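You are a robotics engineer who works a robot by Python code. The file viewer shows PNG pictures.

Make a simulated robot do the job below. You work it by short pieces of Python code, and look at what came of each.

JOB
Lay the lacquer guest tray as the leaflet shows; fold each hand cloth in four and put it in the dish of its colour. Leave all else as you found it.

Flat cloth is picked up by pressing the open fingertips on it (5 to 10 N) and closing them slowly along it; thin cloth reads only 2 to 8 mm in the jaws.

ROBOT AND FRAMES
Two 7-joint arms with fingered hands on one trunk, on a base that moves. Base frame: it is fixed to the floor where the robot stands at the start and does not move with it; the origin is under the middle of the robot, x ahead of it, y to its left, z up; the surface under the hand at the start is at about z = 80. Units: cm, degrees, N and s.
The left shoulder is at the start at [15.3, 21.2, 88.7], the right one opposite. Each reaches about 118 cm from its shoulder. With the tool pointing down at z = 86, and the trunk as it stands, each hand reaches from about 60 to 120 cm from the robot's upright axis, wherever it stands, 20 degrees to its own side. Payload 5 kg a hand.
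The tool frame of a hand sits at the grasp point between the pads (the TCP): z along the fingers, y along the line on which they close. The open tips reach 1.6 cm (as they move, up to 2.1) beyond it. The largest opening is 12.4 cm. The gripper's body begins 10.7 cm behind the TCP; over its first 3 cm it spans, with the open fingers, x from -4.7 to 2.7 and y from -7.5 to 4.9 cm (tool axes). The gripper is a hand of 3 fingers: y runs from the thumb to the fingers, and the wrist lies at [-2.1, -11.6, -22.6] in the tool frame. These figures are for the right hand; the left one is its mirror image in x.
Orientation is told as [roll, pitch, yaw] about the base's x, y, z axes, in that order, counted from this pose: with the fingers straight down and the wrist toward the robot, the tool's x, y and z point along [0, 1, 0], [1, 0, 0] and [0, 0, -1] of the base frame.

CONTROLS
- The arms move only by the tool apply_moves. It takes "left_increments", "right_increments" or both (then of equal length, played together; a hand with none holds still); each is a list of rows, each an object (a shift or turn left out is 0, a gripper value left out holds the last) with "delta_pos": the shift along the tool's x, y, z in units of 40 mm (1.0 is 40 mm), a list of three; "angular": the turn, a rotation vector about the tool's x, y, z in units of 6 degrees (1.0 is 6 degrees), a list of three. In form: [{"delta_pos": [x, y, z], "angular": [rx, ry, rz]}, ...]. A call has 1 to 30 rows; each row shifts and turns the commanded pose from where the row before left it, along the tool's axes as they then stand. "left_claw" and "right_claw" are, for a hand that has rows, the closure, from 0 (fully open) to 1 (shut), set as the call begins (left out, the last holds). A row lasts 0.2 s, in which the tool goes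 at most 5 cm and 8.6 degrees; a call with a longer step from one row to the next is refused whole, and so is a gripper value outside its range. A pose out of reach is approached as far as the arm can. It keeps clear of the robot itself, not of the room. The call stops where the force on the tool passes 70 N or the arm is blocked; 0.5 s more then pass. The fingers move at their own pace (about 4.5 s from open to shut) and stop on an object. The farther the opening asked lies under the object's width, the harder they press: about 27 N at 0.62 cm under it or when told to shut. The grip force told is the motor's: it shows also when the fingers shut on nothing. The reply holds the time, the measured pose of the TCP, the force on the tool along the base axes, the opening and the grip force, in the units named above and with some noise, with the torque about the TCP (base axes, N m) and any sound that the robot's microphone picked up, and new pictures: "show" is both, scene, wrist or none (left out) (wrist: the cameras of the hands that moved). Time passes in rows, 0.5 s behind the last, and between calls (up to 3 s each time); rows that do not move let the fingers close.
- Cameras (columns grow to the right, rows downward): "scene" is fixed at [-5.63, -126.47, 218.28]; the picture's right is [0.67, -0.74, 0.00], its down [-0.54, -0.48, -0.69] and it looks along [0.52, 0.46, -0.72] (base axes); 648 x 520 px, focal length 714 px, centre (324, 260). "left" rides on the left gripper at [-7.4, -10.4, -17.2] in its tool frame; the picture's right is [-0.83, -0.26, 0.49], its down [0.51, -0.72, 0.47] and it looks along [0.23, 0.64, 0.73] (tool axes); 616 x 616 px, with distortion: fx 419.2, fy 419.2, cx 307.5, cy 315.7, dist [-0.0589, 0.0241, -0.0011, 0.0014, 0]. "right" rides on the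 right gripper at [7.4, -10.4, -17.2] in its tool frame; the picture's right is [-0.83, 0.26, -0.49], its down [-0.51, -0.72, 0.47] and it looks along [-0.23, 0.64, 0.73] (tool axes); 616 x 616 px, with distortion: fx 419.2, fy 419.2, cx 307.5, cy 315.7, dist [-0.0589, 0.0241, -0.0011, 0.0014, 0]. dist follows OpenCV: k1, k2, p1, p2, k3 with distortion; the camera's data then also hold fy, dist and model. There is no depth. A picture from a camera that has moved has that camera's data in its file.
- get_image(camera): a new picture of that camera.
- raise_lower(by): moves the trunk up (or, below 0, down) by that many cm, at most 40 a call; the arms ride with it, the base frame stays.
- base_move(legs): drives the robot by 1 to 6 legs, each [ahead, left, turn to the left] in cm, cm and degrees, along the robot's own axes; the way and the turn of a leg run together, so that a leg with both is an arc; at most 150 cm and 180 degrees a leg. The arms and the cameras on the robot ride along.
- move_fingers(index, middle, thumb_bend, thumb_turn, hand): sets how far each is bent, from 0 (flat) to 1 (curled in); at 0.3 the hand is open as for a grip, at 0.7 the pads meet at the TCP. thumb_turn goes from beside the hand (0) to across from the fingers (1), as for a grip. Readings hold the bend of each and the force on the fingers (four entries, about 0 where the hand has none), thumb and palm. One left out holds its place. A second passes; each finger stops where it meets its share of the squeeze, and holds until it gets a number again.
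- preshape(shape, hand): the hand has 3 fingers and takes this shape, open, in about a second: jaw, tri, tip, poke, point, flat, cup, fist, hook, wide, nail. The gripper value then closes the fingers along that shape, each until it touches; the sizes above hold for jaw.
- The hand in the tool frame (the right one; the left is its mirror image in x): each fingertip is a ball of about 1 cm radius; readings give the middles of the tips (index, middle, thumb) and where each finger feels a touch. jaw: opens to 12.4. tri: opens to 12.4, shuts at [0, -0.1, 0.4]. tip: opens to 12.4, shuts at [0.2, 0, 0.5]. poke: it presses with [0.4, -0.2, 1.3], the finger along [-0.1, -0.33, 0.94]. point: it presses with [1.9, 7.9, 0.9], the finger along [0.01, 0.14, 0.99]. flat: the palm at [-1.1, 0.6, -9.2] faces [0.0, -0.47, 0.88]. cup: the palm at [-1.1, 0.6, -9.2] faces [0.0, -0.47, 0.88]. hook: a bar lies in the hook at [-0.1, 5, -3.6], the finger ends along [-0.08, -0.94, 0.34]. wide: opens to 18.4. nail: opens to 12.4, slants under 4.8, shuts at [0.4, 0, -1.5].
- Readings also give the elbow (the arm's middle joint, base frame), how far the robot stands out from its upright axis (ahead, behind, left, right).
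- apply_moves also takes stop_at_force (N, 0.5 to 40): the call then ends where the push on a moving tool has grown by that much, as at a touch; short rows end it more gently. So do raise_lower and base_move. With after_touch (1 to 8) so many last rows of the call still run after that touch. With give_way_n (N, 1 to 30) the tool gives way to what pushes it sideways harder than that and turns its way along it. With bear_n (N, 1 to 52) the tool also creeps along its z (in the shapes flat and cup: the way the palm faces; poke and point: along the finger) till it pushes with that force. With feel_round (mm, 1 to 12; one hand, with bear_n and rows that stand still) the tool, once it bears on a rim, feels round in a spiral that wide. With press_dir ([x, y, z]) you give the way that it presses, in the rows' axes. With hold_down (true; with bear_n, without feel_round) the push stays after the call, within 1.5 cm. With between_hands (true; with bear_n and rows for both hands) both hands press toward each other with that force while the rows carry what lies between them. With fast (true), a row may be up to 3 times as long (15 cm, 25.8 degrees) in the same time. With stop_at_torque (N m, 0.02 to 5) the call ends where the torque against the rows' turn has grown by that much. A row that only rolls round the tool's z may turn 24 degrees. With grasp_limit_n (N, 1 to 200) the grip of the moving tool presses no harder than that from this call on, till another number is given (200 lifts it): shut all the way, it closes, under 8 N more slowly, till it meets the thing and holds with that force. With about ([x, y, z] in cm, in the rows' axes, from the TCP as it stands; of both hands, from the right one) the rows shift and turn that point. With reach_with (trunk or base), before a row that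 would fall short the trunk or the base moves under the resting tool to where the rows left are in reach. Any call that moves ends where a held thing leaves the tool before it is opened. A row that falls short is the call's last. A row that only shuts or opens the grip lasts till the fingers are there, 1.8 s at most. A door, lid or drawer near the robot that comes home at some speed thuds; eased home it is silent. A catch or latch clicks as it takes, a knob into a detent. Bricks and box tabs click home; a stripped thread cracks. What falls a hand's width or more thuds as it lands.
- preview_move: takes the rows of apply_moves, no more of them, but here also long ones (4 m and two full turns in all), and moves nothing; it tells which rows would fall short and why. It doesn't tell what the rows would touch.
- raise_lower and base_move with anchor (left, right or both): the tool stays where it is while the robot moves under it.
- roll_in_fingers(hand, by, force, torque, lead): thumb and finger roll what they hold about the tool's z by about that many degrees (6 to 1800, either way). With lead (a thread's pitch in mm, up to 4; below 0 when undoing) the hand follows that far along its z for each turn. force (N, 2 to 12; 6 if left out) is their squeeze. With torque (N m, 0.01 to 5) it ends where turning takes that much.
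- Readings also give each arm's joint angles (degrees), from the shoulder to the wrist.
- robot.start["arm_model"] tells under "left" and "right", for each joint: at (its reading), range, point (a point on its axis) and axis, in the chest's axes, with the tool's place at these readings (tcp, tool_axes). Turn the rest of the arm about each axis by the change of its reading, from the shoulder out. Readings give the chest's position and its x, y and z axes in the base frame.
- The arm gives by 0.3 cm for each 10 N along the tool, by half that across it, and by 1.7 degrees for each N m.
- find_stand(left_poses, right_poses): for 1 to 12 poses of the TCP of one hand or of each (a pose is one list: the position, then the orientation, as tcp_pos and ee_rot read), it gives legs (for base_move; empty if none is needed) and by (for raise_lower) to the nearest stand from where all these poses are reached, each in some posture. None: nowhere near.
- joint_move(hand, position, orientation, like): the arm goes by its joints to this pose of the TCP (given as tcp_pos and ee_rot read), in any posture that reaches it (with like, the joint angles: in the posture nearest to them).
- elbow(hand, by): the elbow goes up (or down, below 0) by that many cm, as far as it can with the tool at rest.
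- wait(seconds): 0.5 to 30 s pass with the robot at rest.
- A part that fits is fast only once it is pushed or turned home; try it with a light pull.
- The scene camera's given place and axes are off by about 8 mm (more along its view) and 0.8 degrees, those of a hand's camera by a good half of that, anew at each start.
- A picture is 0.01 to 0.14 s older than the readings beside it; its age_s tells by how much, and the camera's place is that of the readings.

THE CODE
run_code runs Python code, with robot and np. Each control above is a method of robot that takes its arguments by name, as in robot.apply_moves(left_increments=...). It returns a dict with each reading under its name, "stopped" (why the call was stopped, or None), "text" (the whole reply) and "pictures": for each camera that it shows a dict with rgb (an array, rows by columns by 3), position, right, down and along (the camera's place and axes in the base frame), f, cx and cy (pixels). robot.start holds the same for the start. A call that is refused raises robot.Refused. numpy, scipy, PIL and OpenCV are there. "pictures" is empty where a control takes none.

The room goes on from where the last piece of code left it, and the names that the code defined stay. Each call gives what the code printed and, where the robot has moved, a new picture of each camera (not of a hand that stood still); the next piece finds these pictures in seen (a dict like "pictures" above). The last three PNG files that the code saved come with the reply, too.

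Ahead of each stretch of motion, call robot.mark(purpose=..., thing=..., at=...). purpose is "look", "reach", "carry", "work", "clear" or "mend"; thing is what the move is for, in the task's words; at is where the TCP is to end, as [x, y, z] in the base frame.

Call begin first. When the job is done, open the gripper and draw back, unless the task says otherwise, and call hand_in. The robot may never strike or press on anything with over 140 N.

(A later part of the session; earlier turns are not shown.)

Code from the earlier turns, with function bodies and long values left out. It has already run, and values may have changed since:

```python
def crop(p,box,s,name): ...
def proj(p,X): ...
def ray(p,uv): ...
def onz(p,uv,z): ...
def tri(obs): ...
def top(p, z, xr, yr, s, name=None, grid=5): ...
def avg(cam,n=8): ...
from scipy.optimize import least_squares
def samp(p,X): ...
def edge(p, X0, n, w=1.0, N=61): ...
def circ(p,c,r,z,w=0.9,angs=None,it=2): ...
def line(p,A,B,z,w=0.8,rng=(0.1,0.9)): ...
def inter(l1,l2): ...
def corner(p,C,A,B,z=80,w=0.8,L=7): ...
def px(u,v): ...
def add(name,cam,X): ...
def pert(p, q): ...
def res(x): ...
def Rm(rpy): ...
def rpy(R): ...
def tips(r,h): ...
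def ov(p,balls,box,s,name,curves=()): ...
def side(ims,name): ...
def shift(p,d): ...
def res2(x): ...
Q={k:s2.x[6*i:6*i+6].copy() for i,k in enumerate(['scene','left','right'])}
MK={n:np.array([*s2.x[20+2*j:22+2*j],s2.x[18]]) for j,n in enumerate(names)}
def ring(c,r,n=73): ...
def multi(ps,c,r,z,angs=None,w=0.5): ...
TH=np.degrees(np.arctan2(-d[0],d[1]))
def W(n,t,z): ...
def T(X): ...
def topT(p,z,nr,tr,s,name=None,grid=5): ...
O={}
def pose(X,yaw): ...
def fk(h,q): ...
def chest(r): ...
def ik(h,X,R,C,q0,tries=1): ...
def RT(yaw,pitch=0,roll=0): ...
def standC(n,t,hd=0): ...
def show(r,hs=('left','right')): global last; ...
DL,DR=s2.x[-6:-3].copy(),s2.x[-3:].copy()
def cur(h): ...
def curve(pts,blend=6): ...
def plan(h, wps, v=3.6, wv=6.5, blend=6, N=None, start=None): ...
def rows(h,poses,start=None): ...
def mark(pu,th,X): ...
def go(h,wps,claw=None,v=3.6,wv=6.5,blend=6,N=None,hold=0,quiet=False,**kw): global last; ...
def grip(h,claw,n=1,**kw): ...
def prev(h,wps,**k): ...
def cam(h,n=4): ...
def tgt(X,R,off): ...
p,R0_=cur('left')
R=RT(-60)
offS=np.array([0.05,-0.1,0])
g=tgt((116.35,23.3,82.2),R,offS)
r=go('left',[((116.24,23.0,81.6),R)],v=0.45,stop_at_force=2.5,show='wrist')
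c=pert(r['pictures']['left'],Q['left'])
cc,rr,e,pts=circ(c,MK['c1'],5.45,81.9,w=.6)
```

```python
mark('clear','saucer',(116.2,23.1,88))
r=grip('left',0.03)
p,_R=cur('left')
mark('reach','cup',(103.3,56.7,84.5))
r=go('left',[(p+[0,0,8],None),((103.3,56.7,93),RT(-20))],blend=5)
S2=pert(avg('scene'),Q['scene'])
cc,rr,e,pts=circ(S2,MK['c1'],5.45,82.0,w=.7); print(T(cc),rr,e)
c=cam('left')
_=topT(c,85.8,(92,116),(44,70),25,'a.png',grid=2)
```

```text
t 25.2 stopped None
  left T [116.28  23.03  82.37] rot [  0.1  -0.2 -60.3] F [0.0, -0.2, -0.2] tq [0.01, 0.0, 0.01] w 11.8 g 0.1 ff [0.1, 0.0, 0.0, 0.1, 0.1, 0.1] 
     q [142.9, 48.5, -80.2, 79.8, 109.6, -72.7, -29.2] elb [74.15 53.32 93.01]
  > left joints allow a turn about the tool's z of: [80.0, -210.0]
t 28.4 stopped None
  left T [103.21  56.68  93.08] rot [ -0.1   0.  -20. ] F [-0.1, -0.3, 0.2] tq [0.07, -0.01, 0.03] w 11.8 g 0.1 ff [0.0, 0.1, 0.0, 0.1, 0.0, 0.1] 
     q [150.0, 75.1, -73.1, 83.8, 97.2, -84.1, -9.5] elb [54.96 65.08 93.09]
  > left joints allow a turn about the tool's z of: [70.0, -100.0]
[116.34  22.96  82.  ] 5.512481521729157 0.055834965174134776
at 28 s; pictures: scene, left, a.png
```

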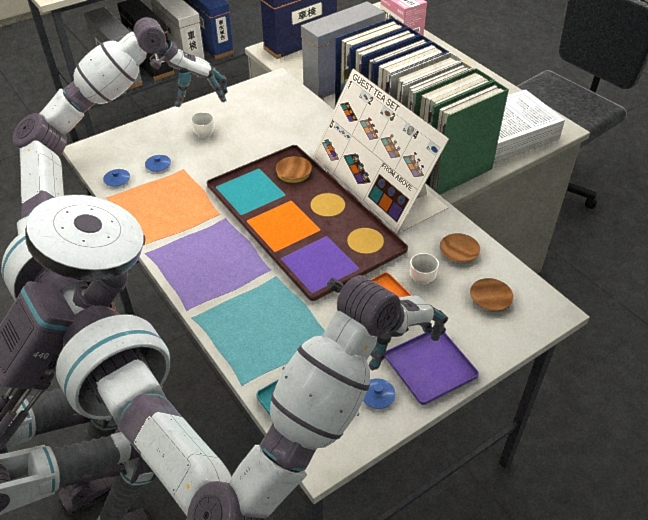

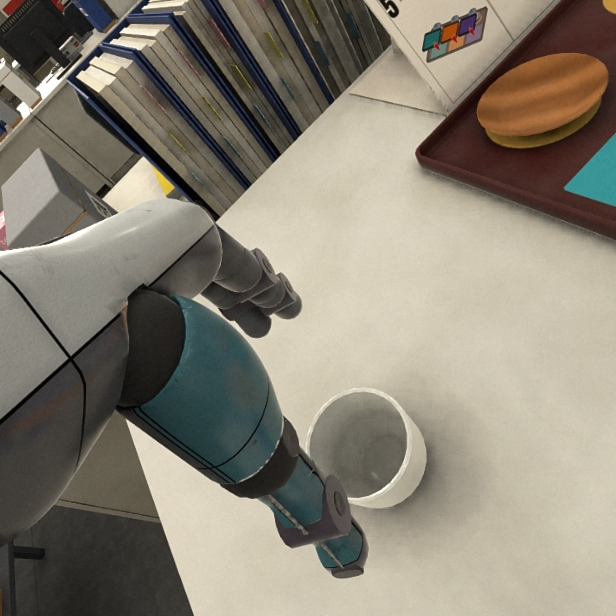

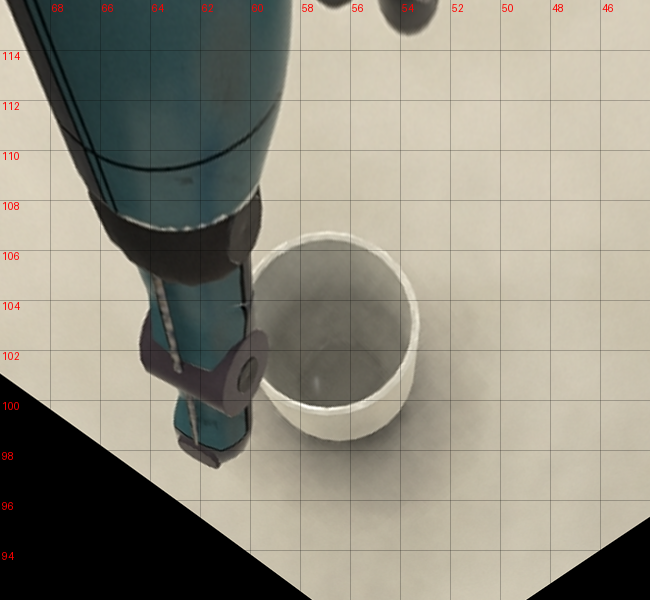

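```python
cc,rr,e,pts=circ(c,W(103.1,56.9,0),3.35,85.8,w=.25); print('cupL',T(cc),rr,e); cupL_told=T(cc)
print(Q, DL, DR, T(DR))
wp=[((126,-48.7,93),RT(10)),((130,-48.8,85),RT(10))]
prev('right',wp)
full=plan('right',wp,v=8,wv=15)+plan('right',[((130,-48.8,81.8),None),((130,-48.8,91),None),((118,-15,91),RT(40)),((116.3,4.8,87),RT(60)),((116.3,4.8,82.3),RT(60))],v=8,wv=15,start=(np.array(wp[-1][0]),wp[-1][1]))
r_=robot.preview_move(right_increments=rows('right',full)); print(len(full),r_['text'])
```

```text
cupL [103.08  56.91  85.8 ] 3.358827988155654 0.010185295280020767
{'scene': array([ 0.04, -0.4 , -0.84,  0.15,  0.75,  1.11]), 'left': array([ 0.03,  0.18, -0.47,  0.44,  0.01, -0.11]), 'right': array([ 0.15,  0.35,  1.15,  0.36, -0.52, -0.22])} [-0.1  -0.24  0.15] [ 0.08  0.23 -0.21] [ 0.02  0.24 -0.21]
every row is in reach
right fingertips at the last pose, as now bent (base frame): [[120.6, -79.6, 84.6], [120.5, -82.1, 84.5], [106.3, -79.4, 84.8]]
20 right hand would fall short: row 18, 19, 20 (row 18: joint 2 at its end (1 is at the shoulder); short by 6.7 cm and 7.0 degrees; another posture of the arm reaches the last pose; with reach_with the robot looks for a place from which the rows are in reach)
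right fingertips at the last pose, as now bent (base frame): [[118.0, -19.0, 81.9], [119.9, -20.6, 81.8], [108.6, -29.8, 82.1]]
at 28 s; pictures: scene
```

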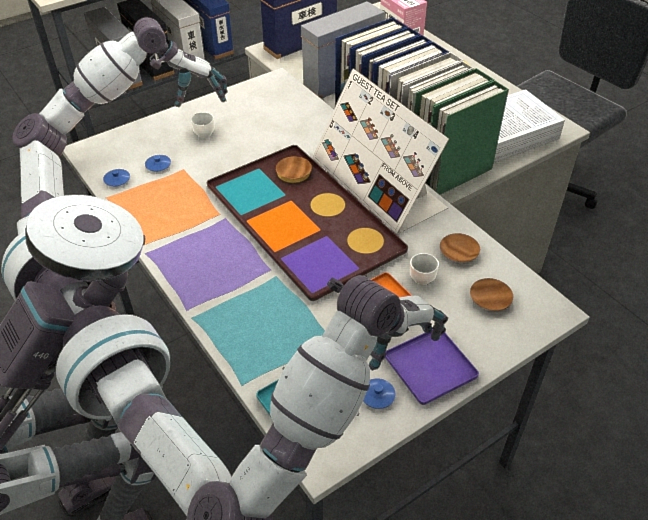

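```python
def elb(h,q,C=None):
    C=C or chest(last); p,R,pts,_=fk(h,q); return T(C[0]+C[1]@pts[3]),T(C[0]+C[1]@pts[5]),T(C[0]+C[1]@p),C[1]@R
Xa=(120,-48.7,100)
for seed in ([140,55,-75,65,90,-72,0],[145,55,-70,60,85,-80,0]):
    q,e=ik('right',W(*Xa),RT(10),chest(last),seed); print(q,e,elb('right',q)[:2])
q0=np.array(last['right_joint angles'])
for s_ in np.linspace(0,1,11):
    e_,w_,p_,R_=elb('right',q0+(q-q0)*s_); print(round(s_,1),e_,w_,p_,rpy(R_))
qa=q
for X,y in[((130,-48.8,81.8),10),((130,-48.8,91),10),((116.3,4.8,82.3),60),((134.9,-31.4,81.8),10),((134.9,-31.4,90),10),((116.3,-13.5,82.3),60)]:
    q,e=ik('right',W(*X),RT(y),chest(last),qa); print(X,q,round(e,2),elb('right',q)[0])
```

```text
[154.35  51.62 -74.49  63.55  85.12 -84.84   2.68] 0.0073266594846827056 (array([ 71.5 , -57.86,  99.43]), array([108.95, -52.81, 122.55]))
[152.09  51.16 -70.19  63.52  82.68 -86.44   2.5 ] 0.0012617558243932698 (array([ 72.06, -57.65,  98.53]), array([108.96, -52.81, 122.55]))
0.0 [ 43.17 -69.54  98.69] [ 76.53 -63.29 127.15] [ 88.13 -61.17 104.6 ] [ -0.14  -0.06 -14.41]
0.1 [ 42.83 -70.28  94.56] [ 76.45 -69.36 123.38] [ 88.49 -65.76 101.26] [  5.33  -0.66 -17.58]
0.2 [ 43.89 -70.58  90.63] [ 77.72 -73.84 119.04] [ 90.   -68.62  97.39] [ 10.42  -0.66 -19.18]
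0.3 [ 46.24 -70.41  87.29] [ 80.44 -76.48 114.79] [ 92.72 -69.66  93.58] [ 14.7   -0.31 -19.24]
0.4 [ 49.66 -69.78  84.91] [ 84.47 -77.18 111.29] [ 96.5  -68.96  90.44] [ 17.77   0.12 -17.96]
0.5 [ 53.82 -68.69  83.75] [ 89.41 -76.02 109.08] [100.99 -66.76  88.41] [ 19.33   0.48 -15.68]
0.6 [ 58.34 -67.18  83.99] [ 94.73 -73.2  108.52] [105.75 -63.44  87.78] [ 19.14   0.7  -12.8 ]
0.7 [ 62.82 -65.28  85.69] [ 99.82 -69.05 109.74] [110.35 -59.47  88.66] [17.08  0.78 -9.8 ]
0.8 [ 66.84 -63.02  88.81] [104.15 -63.97 112.66] [114.42 -55.37  91.03] [13.11  0.74 -7.15]
0.9 [ 70.02 -60.46  93.17] [107.29 -58.41 117.03] [117.7  -51.64  94.83] [ 7.35  0.54 -5.3 ]
1.0 [ 72.06 -57.65  98.53] [108.96 -52.81 122.55] [119.99 -48.7  100.  ] [-0.   -0.   -4.61]
(130, -48.8, 81.8) [139.51  46.   -72.32  53.69  81.66 -70.68  -3.09] 0.0 [ 76.57 -54.5   91.58]
(130, -48.8, 91) [146.67  41.74 -71.58  45.93  81.6  -76.96  -6.26] 0.01 [ 78.09 -51.76  96.46]
(116.3, 4.8, 82.3) [137.67  24.2  -71.84  79.62  90.69 -71.88  -4.16] 0.0 [ 85.87 -38.88  90.74]
(134.9, -31.4, 81.8) [140.52  33.66 -75.04  52.85  76.49 -69.59   9.3 ] 0.0 [ 82.48 -46.04  92.53]
(134.9, -31.4, 90) [146.25  30.15 -73.94  46.    77.74 -74.53   5.77] 0.01 [ 83.16 -43.46  96.96]
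(116.3, -13.5, 82.3) [135.63  39.77 -68.81  83.4   97.34 -75.13 -15.92] 0.0 [ 79.9  -50.46  89.36]
at 28 s; pictures: none, as the robot has not moved
```

```python
for Xa,seed in [((99,-58,103),[152,78,-72,85,95,-90,-5]),((96,-60,104),[145,82,-60,85,95,-90,-5])]:
    q,e=ik('right',W(*Xa),RT(3),chest(last),seed); print(q,e)
    for s_ in np.linspace(0,1,6):
        e_,w_,p_,R_=elb('right',q0+(q-q0)*s_); print(round(s_,1),e_,w_,p_,rpy(R_))
```

```text
[158.63  74.3  -69.76  88.74  87.47 -95.93  11.67] 0.0027160409052092225
0.0 [ 43.17 -69.54  98.69] [ 76.53 -63.29 127.15] [ 88.13 -61.17 104.6 ] [ -0.14  -0.06 -14.41]
0.2 [ 42.12 -70.36  94.15] [ 75.34 -68.81 123.41] [ 87.24 -65.59 101.16] [  4.62  -0.26 -18.12]
0.4 [ 44.1  -70.57  90.46] [ 77.13 -71.14 119.98] [ 89.   -66.5   97.96] [  8.32   0.05 -18.22]
0.6 [ 48.12 -70.16  89.12] [ 81.02 -70.03 118.77] [ 92.61 -64.55  96.8 ] [  9.25   0.28 -15.86]
0.8 [ 52.55 -69.19  90.91] [ 85.13 -66.11 120.76] [ 96.46 -61.12  98.53] [  6.45   0.28 -12.95]
1.0 [ 55.59 -67.78  95.69] [ 87.54 -60.73 125.55] [ 98.99 -58.   103.  ] [  0.    -0.01 -11.61]
[ 151.68   75.68  -58.29   89.29   86.12 -100.58    9.92] 0.002762968084801154
0.0 [ 43.17 -69.54  98.69] [ 76.53 -63.29 127.15] [ 88.13 -61.17 104.6 ] [ -0.14  -0.06 -14.41]
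0.2 [ 42.07 -70.33  94.44] [ 74.83 -68.49 124.2 ] [ 86.72 -65.59 101.9 ] [  3.71  -0.32 -17.93]
0.4 [ 43.69 -70.58  90.85] [ 75.76 -71.02 121.4 ] [ 87.66 -66.98  99.29] [  6.82  -0.09 -18.27]
0.6 [ 47.25 -70.29  89.22] [ 78.71 -70.6  120.4 ] [ 90.39 -65.8   98.31] [  7.71   0.12 -16.28]
0.8 [ 51.48 -69.48  90.29] [ 82.2  -67.55 122.14] [ 93.63 -63.04  99.86] [  5.48   0.15 -13.47]
1.0 [ 54.86 -68.24  94.13] [ 84.54 -62.73 126.55] [ 95.99 -60.   104.  ] [ -0.    -0.01 -11.61]
at 28 s; pictures: none, as the robot has not moved
```

```python
mark('reach','saucer',(130,-48.8,81.8))
Xa=(99,-58,103)
r=robot.joint_move(hand='right',position=[float(v) for v in W(*Xa)],orientation=[0,0,float(TH+3)],like=[158.6,74.3,-69.8,88.7,87.5,-95.9,11.7]); show(r,('right',))
wp=[((127,-49.3,92),RT(10)),((130,-48.85,84.8),RT(10))]
full=plan('right',wp,v=8,wv=15)+plan('right',[((130,-48.8,81.8),None),((130,-48.8,91),None),((118,-15,91),RT(40)),((116.3,4.8,87),RT(60)),((116.3,4.8,82.3),RT(60))],v=8,wv=15,start=(np.array(wp[-1][0]),wp[-1][1]))
r_=robot.preview_move(right_increments=rows('right',full)); print(len(full),r_['text'])
```

```text
Traceback (most recent call last):
  File "code27", line 4, in <module>
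    r=robot.joint_move(hand='right',position=[float(v) for v in W(*Xa)],orientation=[0,0,float(TH+3)],like=[158.6,74.3,-69.8,88.7,87.5,-95.9,11.7]); show(r,('right',))
Refused: it found no way there; nothing moved
at 28 s; pictures: scene
```

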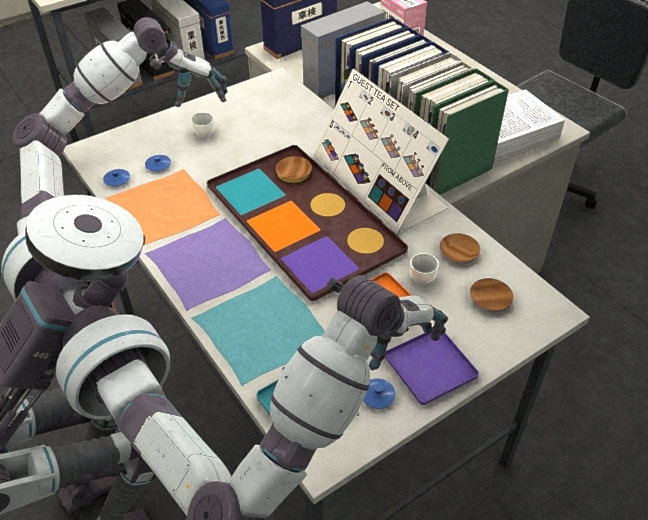

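```python
res_=[]
for Xa in [(96,-60,97),(99,-58,97),(96,-60,99),(99,-58,99),(102,-57,98),(96,-60,101)]:
  for seed in ([152,78,-72,85,95,-90,-5],[135,80,-50,85,95,-90,-5],[120,80,-40,85,95,-90,-5]):
    q,e=ik('right',W(*Xa),RT(3),chest(last),seed)
    tr=[elb('right',q0+(q-q0)*s_) for s_ in np.linspace(0,1,11)]
    print(Xa,q,'dip',round(Xa[2]-min(t[2][2] for t in tr),1),'elb min z',round(min(t[0][2] for t in tr),1),tr[-1][0])
```

```text
(96, -60, 97) [154.65  82.22 -70.86  95.88  89.15 -90.85  11.24] dip 1.4 elb min z 90.1 [ 50.08 -69.63  92.58]
(96, -60, 97) [137.12  80.75 -50.61  95.89  86.49 -94.04  11.12] dip 1.1 elb min z 89.4 [ 51.52 -69.45  90.8 ]
(96, -60, 97) [127.19  78.98 -38.4   95.9   84.25 -96.69  10.91] dip 1.0 elb min z 88.4 [ 52.76 -69.2   89.36]
(99, -58, 97) [154.23  78.8  -71.58  94.32  87.9  -89.87  12.91] dip 2.3 elb min z 89.6 [ 52.78 -68.93  93.35]
(99, -58, 97) [137.65  76.89 -51.39  94.32  84.24 -94.11  12.62] dip 2.0 elb min z 88.5 [ 54.64 -68.61  90.95]
(99, -58, 97) [128.62  74.72 -39.52  94.33  81.34 -97.42  12.21] dip 1.9 elb min z 87.4 [ 56.17 -68.18  89.16]
(96, -60, 99) [156.14  80.71 -70.18  94.14  89.03 -93.02  10.96] dip 2.5 elb min z 90.0 [ 51.1  -69.35  93.27]
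(96, -60, 99) [139.15  78.97 -49.98  94.14  85.83 -96.72  10.79] dip 2.2 elb min z 89.2 [ 52.83 -69.09  91.28]
(96, -60, 99) [129.76  76.95 -37.96  94.16  83.19 -99.73  10.5 ] dip 2.1 elb min z 88.2 [ 54.31 -68.76  89.73]
(99, -58, 99) [155.69  77.36 -70.93  92.57  87.84 -91.94  12.54] dip 3.4 elb min z 89.4 [ 53.7  -68.6   94.06]
(99, -58, 99) [139.62  75.23 -50.82  92.58  83.67 -96.6   12.2 ] dip 3.1 elb min z 88.3 [ 55.84 -68.19  91.52]
(99, -58, 99) [ 131.07   72.89  -39.17   92.59   80.45 -100.12   11.71] dip 3.1 elb min z 87.2 [ 57.54 -67.68  89.7 ]
(102, -57, 98) [154.56  74.86 -71.94  90.54  86.74 -89.88  12.9 ] dip 3.7 elb min z 88.9 [ 55.74 -67.93  94.4 ]
(102, -57, 98) [139.13  72.54 -51.89  90.55  81.86 -95.12  12.38] dip 3.4 elb min z 87.6 [ 58.02 -67.41  91.46]
(102, -57, 98) [131.08  70.06 -40.44  90.56  78.24 -98.9   11.72] dip 3.4 elb min z 86.4 [ 59.78 -66.78  89.45]
(96, -60, 101) [157.64  79.14 -69.54  92.29  88.83 -95.14  10.63] dip 3.8 elb min z 89.9 [ 52.12 -69.02  94.03]
(96, -60, 101) [141.22  77.14 -49.4   92.29  85.06 -99.34  10.4 ] dip 3.3 elb min z 88.9 [ 54.17 -68.68  91.86]
(96, -60, 101) [ 132.38   74.89  -37.62   92.31   82.03 -102.64   10.03] dip 3.3 elb min z 87.9 [ 55.86 -68.25  90.24]
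at 28 s; pictures: none, as the robot has not moved
```

```python
mark('reach','saucer',(130,-48.8,81.8))
Xa=(99,-58,97.5)
r=robot.joint_move(hand='right',position=[float(v) for v in W(*Xa)],orientation=[0,0,float(TH+3)],like=[154.2,78.8,-71.6,94.3,87.9,-89.9,12.9]); show(r,('right',))
wp=[((127,-49.3,92),RT(10)),((130,-48.85,84.8),RT(10))]
full=plan('right',wp,v=8,wv=15)+plan('right',[((130,-48.8,81.8),None),((130,-48.8,91),None),((118,-15,91),RT(40)),((116.3,4.8,87),RT(60)),((116.3,4.8,82.3),RT(60))],v=8,wv=15,start=(np.array(wp[-1][0]),wp[-1][1]))
r_=robot.preview_move(right_increments=rows('right',full)); print(len(full),r_['text'])
```

```text
t 35.2 stopped None
  right T [ 98.99 -57.94  97.5 ] rot [0.1 0.3 3. ] F [-0.2, 0.0, 0.5] tq [-0.01, 0.0, 0.0] w 12.39 g 0.0 ff [0.0, 0.0, 0.0, 0.0, 0.0, 0.1] 
     q [138.4, 76.5, -51.9, 93.8, 84.3, -94.7, 12.6] elb [ 54.83 -68.48  91.3 ]
18 every row is in reach
right fingertips at the last pose, as now bent (base frame): [[118.2, -19.1, 81.9], [120.0, -20.8, 81.8], [108.8, -29.9, 82.1]]
at 35 s; pictures: scene, right
```

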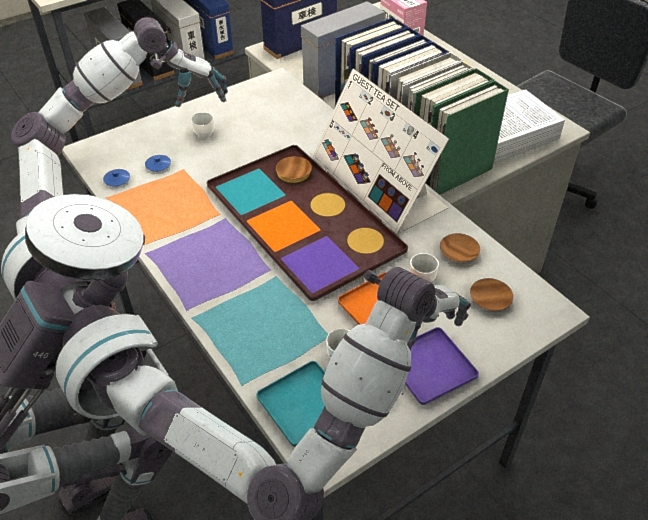

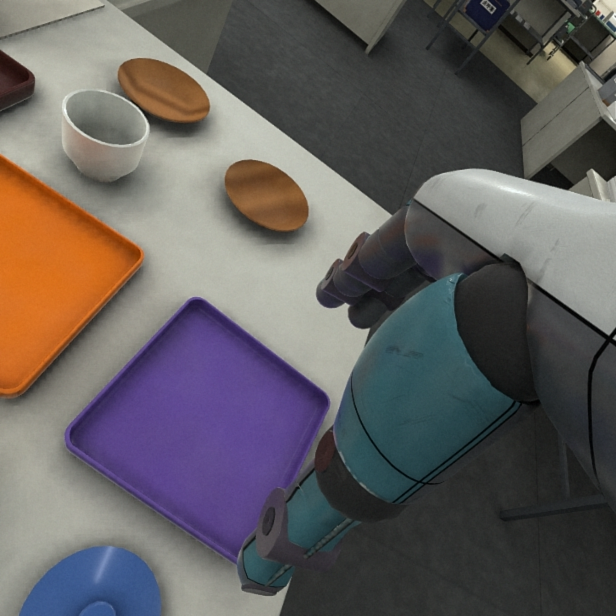

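```python
r=robot.raise_lower(by=12,anchor='both'); show(r); print(r['chest position'],r['chest axes'],r['trunk travel left (down, up)'])
def sim(h,poses,q=None,C=None):
    q=np.array(last[h+'_joint angles'] if q is None else q,float); out=[]
    for p,R in poses:
        q,e=ik(h,W(*p),R,C or chest(last),q); out.append((p,q.copy(),e,elb(h,q,C)[0]))
    return out
def psim(o,k=3):
    for p,q,e,el in o[::k]+[o[-1]]: print('  ',p,np.round(q),round(e,2),el)
full=plan('right',wp,v=5,wv=15)+plan('right',[((130,-48.8,81.8),None),((130,-48.8,91),None),((118,-15,91),RT(40)),((116.3,4.8,87),RT(60)),((116.3,4.8,82.3),RT(60))],v=5,wv=15,start=(np.array(wp[-1][0]),wp[-1][1]))
psim(sim('right',full))
for X in[(134.9,-31.4,81.8),(134.9,-31.4,90)]: print(ik('right',W(*X),RT(10),chest(last),last['right_joint angles']))
```

```text
t 37.8 stopped None
  left T [103.19  56.64  93.01] rot [  0.1   0.1 -19.9] F [0.1, 0.0, -0.1] tq [-0.01, 0.01, -0.01] w 11.8 g 0.0 ff [0.1, 0.0, 0.0, 0.0, 0.0, 0.0] 
     q [138.1, 76.9, -83.7, 85.8, 98.1, -68.5, -11.8] elb [ 50.34  65.4  104.29]
  right T [ 99.03 -57.98  97.49] rot [-0.3  0.   3. ] F [-0.3, -0.6, -0.2] tq [0.09, -0.06, 0.04] w 12.39 g 0.0 ff [0.0, 0.1, 0.0, 0.1, 0.1, 0.0] 
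     q [122.4, 81.0, -59.2, 98.0, 83.1, -77.7, 13.6] elb [ 47.95 -69.44 102.19]
[33.64, -10.47, 103.01] [[0.7472, -0.1882, -0.6374], [0.2442, 0.9697, 0.0], [0.6181, -0.1557, 0.7705]] [-20.8, 35.6]
   [100.47 -57.54  97.21] [122.  79. -59.  97.  82. -78.  13.] 0.0 [ 49.42 -69.12 102.05]
   [112.3  -53.86  94.89] [123.  65. -61.  81.  78. -76.   8.] 0.0 [ 60.58 -64.53 100.93]
   [125.03 -49.96  91.72] [126.  48. -63.  58.  76. -72.  -3.] 0.01 [ 71.74 -55.79 100.99]
   [130.   -48.85  84.8 ] [123.  41. -63.  46.  76. -66.  -8.] 0.0 [ 75.48 -51.22  99.1 ]
   [129.08 -46.2   90.52] [127.  41. -64.  49.  75. -70.  -6.] 0.0 [ 75.42 -51.42 101.35]
   [124.32 -32.8   91.  ] [124.  42. -63.  68.  78. -72.  -1.] 0.0 [ 74.58 -52.45  99.66]
   [119.56 -19.34  90.98] [123.  39. -64.  79.  79. -73.   1.] 0.0 [ 76.18 -50.21  98.73]
   [117.18  -5.45  89.07] [122.  30. -65.  79.  82. -72.  -4.] 0.0 [ 79.96 -43.59  97.6 ]
   [116.3    4.8   83.49] [119.  21. -67.  75.  82. -69. -10.] 0.0 [ 82.28 -36.88  94.99]
   [116.3   4.8  82.3] [119.  22. -67.  75.  81. -68. -10.] 0.01 [ 82.16 -36.96  94.38]
(array([123.01,  28.56, -66.81,  44.36,  69.03, -62.63,   3.91]), np.float64(0.005515072253225922))
(array([128.41,  27.14, -65.43,  41.75,  69.39, -67.92,   2.43]), np.float64(0.0112602305458862))
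at 38 s; pictures: scene
```

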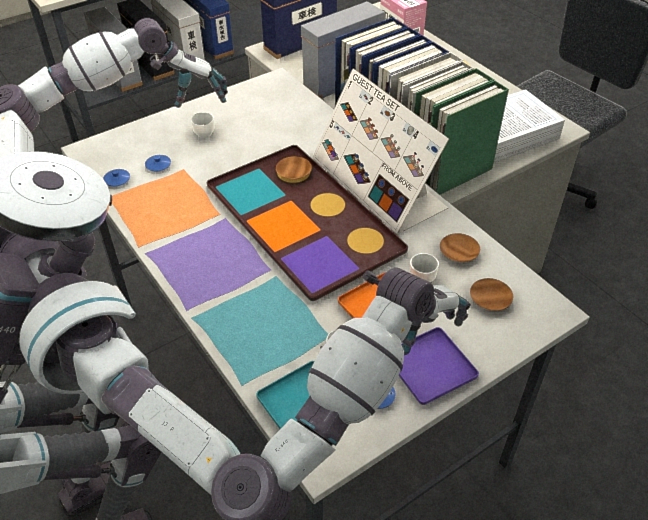

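```python
R=RT(10)
g=tgt((130.03,-48.95,81.9),R,(-0.15,0,0))
mark('reach','saucer',g)
r=go('right',[(g+[-3,-.5,10],R),(g+[0,0,3],R)])
c=cam('right')
for z in (81.45,81.65,81.9):
    cc,rr,e,pts=circ(c,O['sauA'],5.48,z,w=.7); print(T(cc),rr,e)
_=topT(c,81.6,(118,143),(-62,-24),25,'a.png',grid=2)
```

```text
t 40.8 stopped None
  right T [129.94 -48.79  85.03] rot [0.3 0.2 9.9] F [-0.2, -0.1, 0.1] tq [0.0, -0.03, 0.0] w 12.39 g 0.0 ff [0.0, 0.0, 0.0, 0.0, 0.0, 0.0] 
     q [123.4, 40.5, -63.1, 45.2, 75.7, -66.1, -8.4] elb [ 75.54 -51.09  99.19]
  > right joints allow a turn about the tool's z of: [100.0, -20.0]
[130.07 -49.45  81.45] 5.631151093471148 0.02137658849463442
[129.96 -49.39  81.65] 5.573472950893506 0.022653419544844233
[129.82 -49.33  81.9 ] 5.509061297660051 0.017820734417219875
at 41 s; pictures: scene, right, a.png
```

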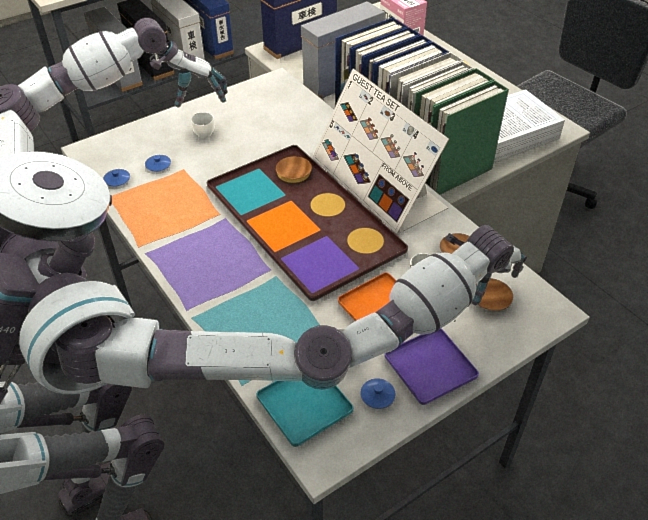

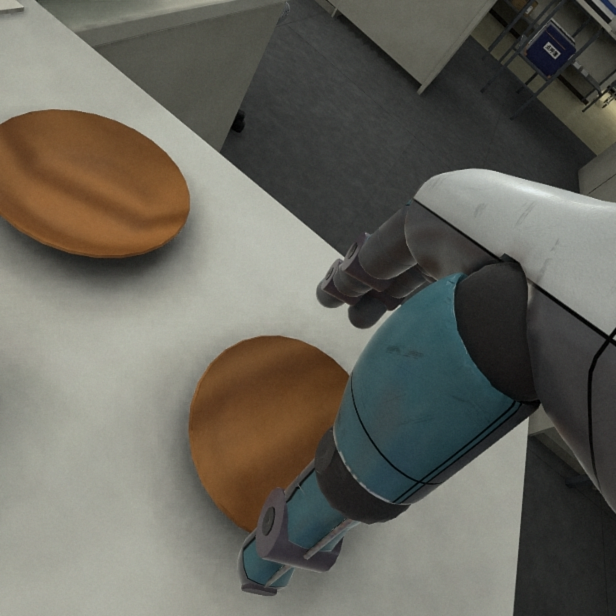

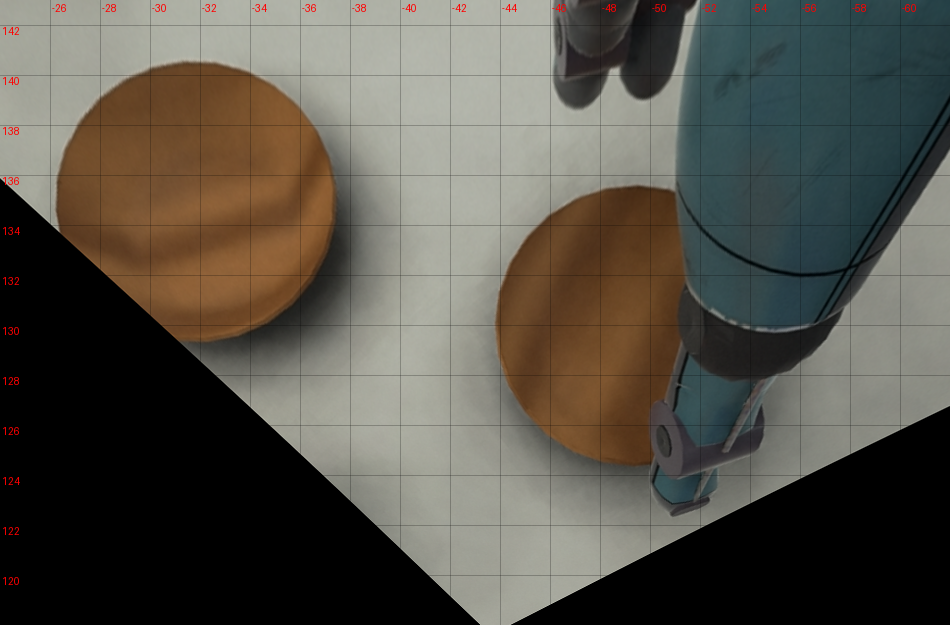

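```python
g=tgt((129.82,-49.32,82.35),R,(-0.15,0,0))
r=go('right',[(g+[0,0,1.5],R),(g,R)],v=0.8,blend=1,stop_at_force=3)
if not r['stopped']:
    r=grip('right',0.3,grasp_limit_n=8,show='wrist'); print(r['right_fingertips'],r.get('right_touch'))
    c=pert(r['pictures']['right'],Q['right'])
    for z in (81.9,82.2):
        cc,rr,e,pts=circ(c,W(129.82,-49.3,0),5.48,z,w=.7); print(T(cc),rr,e)
```

```text
t 42.5 stopped None
  right T [129.81 -49.17  82.26] rot [-0.1 -0.2  9.9] F [0.0, -0.3, -0.3] tq [0.04, -0.01, 0.02] w 12.39 g 0.1 ff [0.0, 0.0, 0.1, 0.0, 0.1, 0.0] 
     q [121.6, 41.5, -64.4, 46.6, 76.4, -63.5, -8.2] elb [ 74.96 -51.77  97.99]
  > right joints allow a turn about the tool's z of: [100.0, -20.0]
t 43.9 stopped None
  right T [129.8  -49.17  82.26] rot [-0.  -0.2  9.9] F [0.1, -0.2, -0.1] tq [0.03, 0.0, 0.01] w 10.17 g 7.8 ff [5.6, 1.5, 0.0, 0.0, 7.0, 0.0] 
     q [121.6, 41.5, -64.4, 46.6, 76.4, -63.5, -8.2] elb [ 74.96 -51.77  97.99]
  > right joints allow a turn about the tool's z of: [100.0, -20.0]
[[0.89, 6.1, 0.53], [-1.62, 5.86, 0.47], [-0.05, -6.13, 0.33]] [[0.86, 5.4, 0.0], [-1.24, 5.34, 0.04], [0.11, -5.17, -0.04]]
[130.38 -49.02  81.9 ] 5.353432310064563 0.10187580020222242
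[130.22 -49.22  82.2 ] 5.4860744809235875 0.1957395940847091
at 44 s; pictures: scene, right
```

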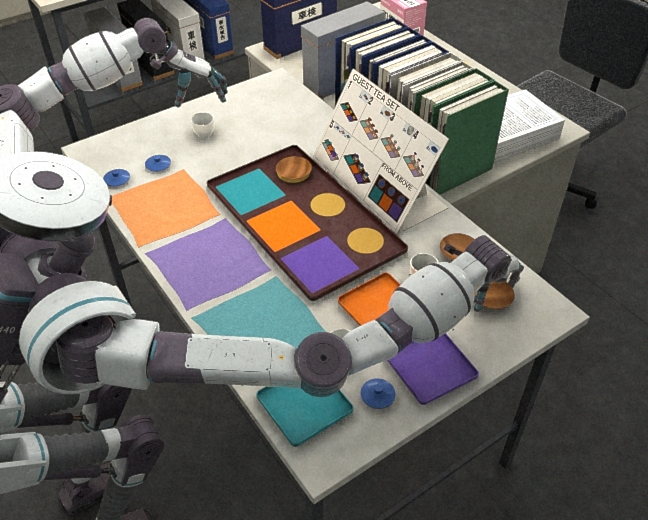

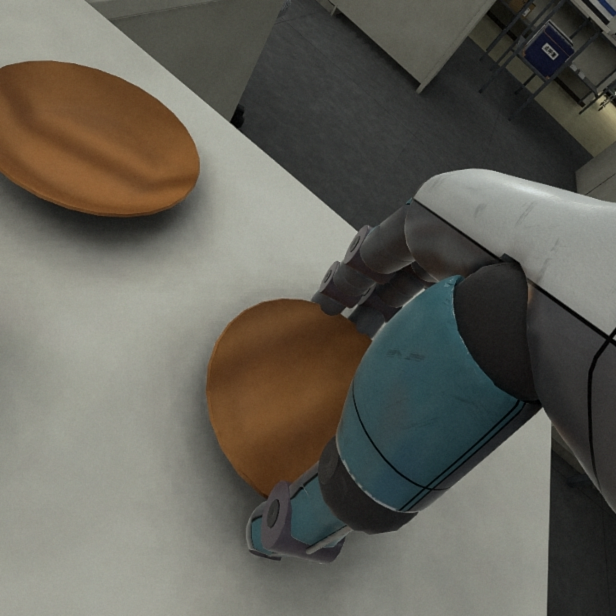

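```python
p,_R=cur('right'); R=RT(60); offS=np.array([-0.1,0.15,0])
g=tgt((116.3,4.4,82.8),R,offS)
mark('carry','saucer',g)
r=go('right',[(p+[0,0,9],None),((116.5,-27,91.5),RT(32)),(g+[-.3,0,6],R),(g+[0,0,1.7],R)],v=3.2,blend=5)
c=cam('right')
print(r['right_fingertips'],r.get('right_touch'))
_=topT(c,80.5,(100,128),(-4,36),25,'a.png',grid=2)
```

```text
t 49.0 stopped None
  right T [115.96   4.3   84.47] rot [ 0.  -0.2 60. ] F [-0.1, -0.1, -0.2] tq [0.0, -0.01, 0.0] w 10.13 g 8.5 ff [6.3, 1.1, 0.1, 0.0, 7.3, 0.0] 
     q [120.2, 22.4, -67.7, 76.0, 82.8, -69.1, -9.8] elb [ 82.14 -37.61  95.8 ]
  > right joints allow a turn about the tool's z of: [170.0, -80.0]
[[0.78, 6.1, 0.48], [-1.62, 5.86, 0.47], [-0.05, -6.13, 0.33]] [[0.81, 5.34, -0.03], [-1.34, 5.26, -0.07], [0.16, -5.26, -0.11]]
at 49 s; pictures: scene, right, a.png
```

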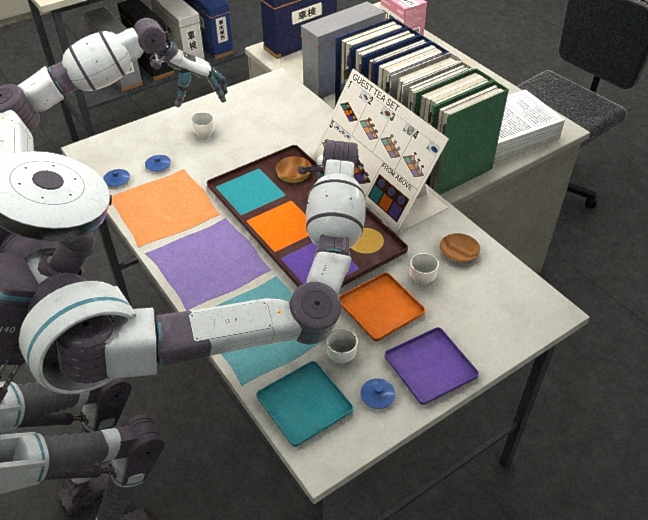

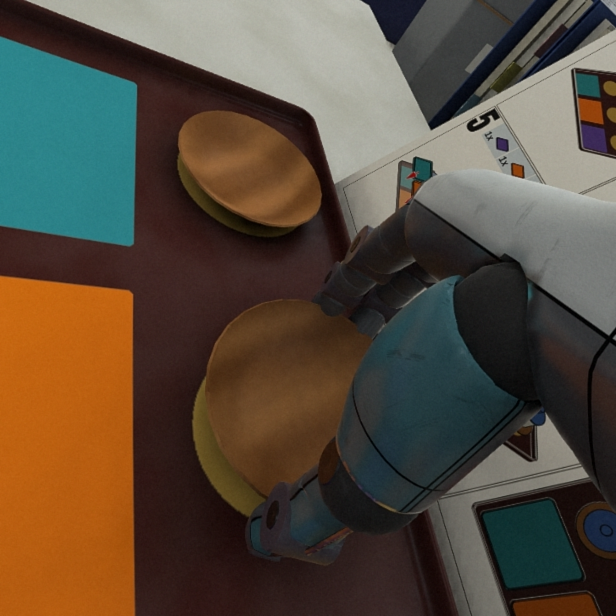

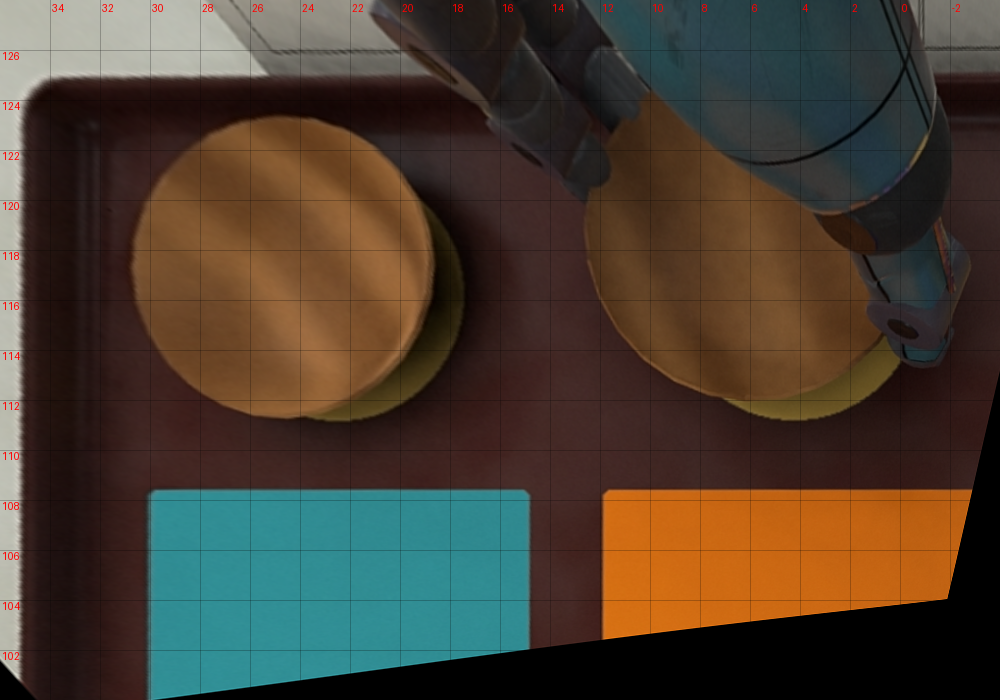

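```python
r=go('right',[((116.1,4.18,82.2),R)],v=0.45,stop_at_force=2.5)
assert r['stopped'] and abs(cur('right')[0][2]-82.85)<0.45
mark('clear','saucer',(116.1,4.2,89))
r=grip('right',0.0)
p,_R=cur('right'); R=RT(10)
g=tgt((134.75,-31.95,82.3),R,(-0.15,0,0))
mark('reach','saucer',g)
r=go('right',[(p+[-.3,0,8],None),((117,-29,92),RT(22)),(g+[-1.5,0,9.5],R),(g+[0,0,3],R)],blend=5)
c=cam('right')
for z in (81.65,81.9,82.1):
    cc,rr,e,pts=circ(c,W(134.75,-31.9,0),5.48,z,w=.7); print(T(cc),rr,e)
S2=pert(avg('scene'),Q['scene'])
cc,rr,e,pts=circ(S2,MK['c2'],5.45,82.0,w=.7); print('c2',T(cc),rr,e)
```

```text
t 51.1 stopped stopped in row 8 (right hand): the force on the tool changed by as much as was asked; the commanded pose now lies on the row's line, as far along as the tool got
  right T [116.15   4.19  82.54] rot [-0.   0.3 60. ] F [0.1, -0.1, 0.5] tq [0.01, 0.02, 0.01] w 10.11 g 8.1 ff [6.2, 1.3, 0.0, 0.0, 7.4, 0.0] 
     q [119.0, 22.3, -67.9, 75.6, 82.1, -68.6, -10.4] elb [ 82.   -37.52  94.82]
  > right joints allow a turn about the tool's z of: [180.0, -80.0]
  > stopped in row 8 (right hand): the force on the tool changed by as much as was asked; the commanded pose now lies on the row's line, as far along as the tool got
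t 53.0 stopped None
  right T [116.16   4.19  82.51] rot [-0.   0.3 60. ] F [0.0, -0.1, -0.2] tq [0.02, -0.01, 0.0] w 11.88 g 0.0 ff [0.0, 0.0, 0.1, 0.0, 0.1, 0.0] 
     q [119.0, 22.3, -67.9, 75.6, 82.0, -68.5, -10.4] elb [ 82.   -37.52  94.82]
  > right joints allow a turn about the tool's z of: [180.0, -80.0]
t 57.2 stopped None
  right T [134.83 -31.69  85.36] rot [ 0.   0.  10.5] F [0.0, 0.0, 0.2] tq [0.0, 0.01, 0.01] w 11.88 g 0.1 ff [0.0, 0.0, 0.0, 0.0, 0.0, 0.1] 
     q [124.8, 28.2, -65.0, 43.5, 68.8, -65.3, 2.4] elb [ 80.76 -42.2   99.7 ]
  > right joints allow a turn about the tool's z of: [80.0, -20.0]
[134.91 -32.2   81.65] 5.572275893025627 0.018691773408346712
[134.77 -32.12  81.9 ] 5.493045271522799 0.022013533167518418
[134.66 -32.07  82.1 ] 5.434521792338811 0.02444518620774394
c2 [116.51   5.05  82.  ] 5.492304678688878 0.04987658605502565
at 57 s; pictures: scene, right
```

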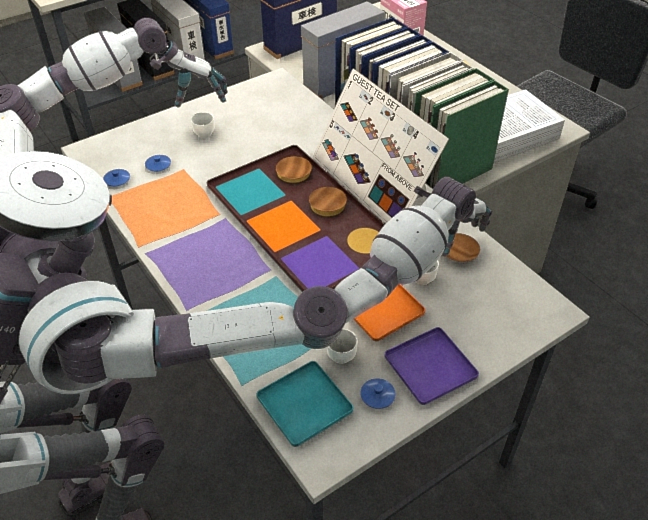

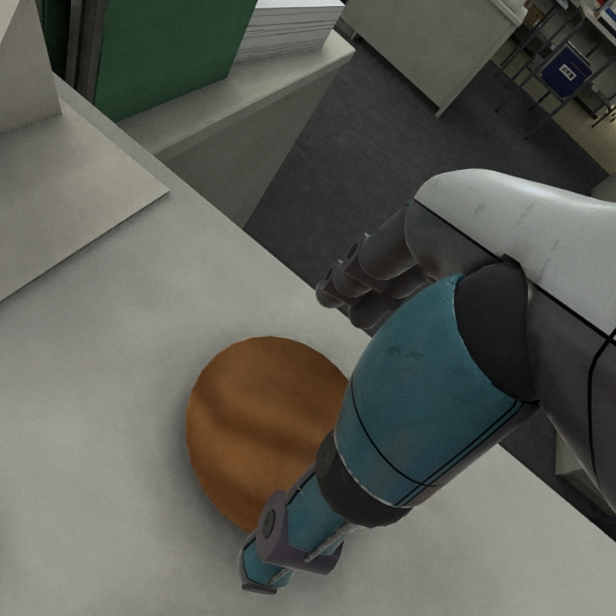

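```python
ft=np.array(last['right_fingertips']); print(ft,last['right_bend'])
yc=(min(ft[0,1],ft[1,1]+0.1)+ft[2,1])/2
g=tgt((134.8,-32.08,82.25),R,(-0.15,yc,0)); print(g)
r=go('right',[(g+[0,0,1.7],R),(g,R)],v=0.8,blend=1,stop_at_force=3,claw=0.0,show='wrist')
c=pert(r['pictures']['right'],Q['right']); cc,rr,e,pts=circ(c,W(134.75,-32.1,0),5.48,81.9,w=.7); print(T(cc),rr,e)
if not r['stopped'] and e<0.06:
    r=grip('right',0.3,grasp_limit_n=8); print(r['right_fingertips'],r.get('right_touch'))
```

```text
[[ 0.87  7.13  0.35]
 [-1.6   7.16  0.54]
 [-0.04 -7.21  0.22]] [0.3, 0.3, 0.33, 0.97]
[134.81 -31.93  82.25]
t 58.9 stopped None
  right T [134.78 -31.95  82.21] rot [ 0.  -0.1 10. ] F [0.1, -0.1, 0.0] tq [0.02, 0.0, 0.02] w 11.88 g 0.1 ff [0.1, 0.1, 0.0, 0.1, 0.0, 0.0] 
     q [123.0, 29.0, -66.5, 44.5, 69.1, -62.8, 3.5] elb [ 80.37 -42.7   98.32]
  > right joints allow a turn about the tool's z of: [80.0, -30.0]
[134.69 -32.16  81.9 ] 5.4743310227869655 0.01893494293617337
t 60.3 stopped None
  right T [134.77 -31.97  82.21] rot [ 0.  -0.1 10. ] F [0.0, -0.1, 0.1] tq [0.02, 0.01, 0.01] w 9.99 g 8.2 ff [6.5, 0.7, 0.0, 0.0, 7.3, 0.0] 
     q [123.0, 29.0, -66.5, 44.5, 69.1, -62.9, 3.5] elb [ 80.37 -42.7   98.32]
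  > right joints allow a turn about the tool's z of: [80.0, -30.0]
[[0.75, 6.33, 0.53], [-1.55, 5.95, 0.49], [0.03, -5.83, 0.41]] [[0.69, 5.6, -0.4], [-1.51, 5.53, -0.27], [-0.18, -4.99, -0.03]]
at 60 s; pictures: scene, right
```

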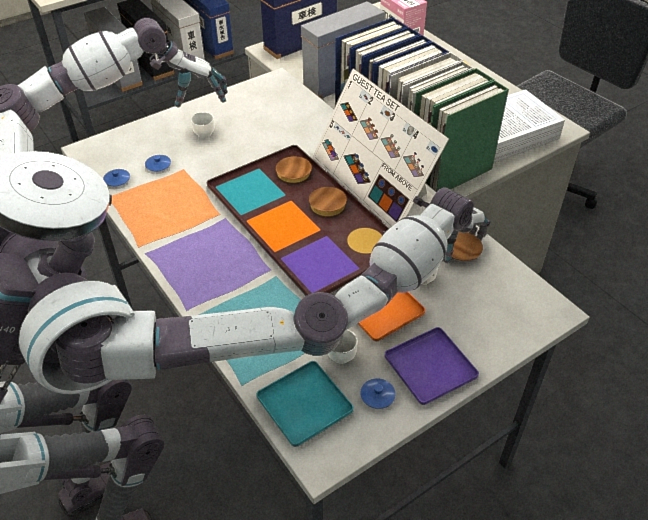

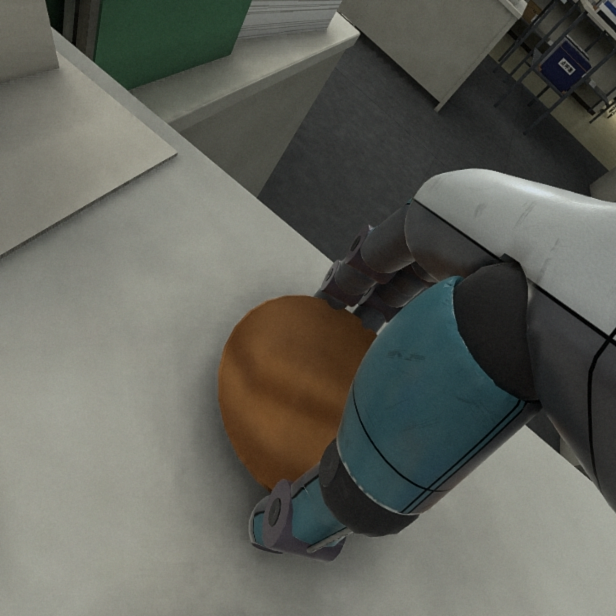

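```python
p,_R=cur('right'); R=RT(60); offS=np.array([-0.6,0.45,0])
g=tgt((116.2,-14.15,82.6),R,offS)
mark('carry','saucer',g)
r=go('right',[(p+[0,0,9],None),((117,-28,91.5),RT(35)),(g+[-.3,0,7],R),(g+[0,0,1.9],R)],v=3.0,blend=5)
c=cam('right')
print(r['right_fingertips'],r.get('right_touch'))
_=topT(c,80.5,(100,128),(-24,16),25,'a.png',grid=2)
def circ3(p,c0,r0,angs=None,w=.7):
    cc,rr,e,pts=circ(p,c0,r0,c0[2],w=w,angs=angs,it=3); u=proj(p,np.c_[pts,np.full(len(pts),c0[2])]); D=ray(p,u)
    def f(q):
        n=np.array([q[3],q[4],1]);n/=np.linalg.norm(n); t=((q[:3]-p['position'])@n)/(D@n)
        return np.r_[np.linalg.norm(p['position']+D*t[:,None]-q[:3],axis=1)-r0,q[3]*.1,q[4]*.1]
    s=least_squares(f,[*cc,0,0],loss='cauchy',f_scale=.04); return T(s.x[:3]),np.degrees(T([s.x[3],s.x[4],0]))[:2],np.median(np.abs(s.fun))
p,Rr=cur('right'); print(circ3(c,W(*(p+T(Rr@offS)+[0,0,-.3])),5.48))
```

```text
t 64.0 stopped None
  right T [115.53 -14.17  84.48] rot [-0.1  0.3 59.8] F [0.1, -0.1, -0.4] tq [0.01, 0.01, 0.01] w 10.09 g 8.0 ff [6.2, 0.7, 0.0, 0.0, 6.8, 0.1] 
     q [117.1, 37.5, -62.8, 80.4, 89.3, -72.8, -20.9] elb [ 76.35 -49.11  94.81]
  > right joints allow a turn about the tool's z of: [210.0, -90.0]
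[[0.96, 6.21, 0.56], [-1.55, 5.95, 0.49], [0.03, -5.83, 0.41]] [[0.81, 5.62, -0.36], [-1.44, 5.46, -0.36], [-0.17, -5.1, -0.09]]
(array([116.23, -13.77,  84.36]), array([-0.4 , -1.84]), np.float64(0.08549839526911063))
at 64 s; pictures: scene, right, a.png
```

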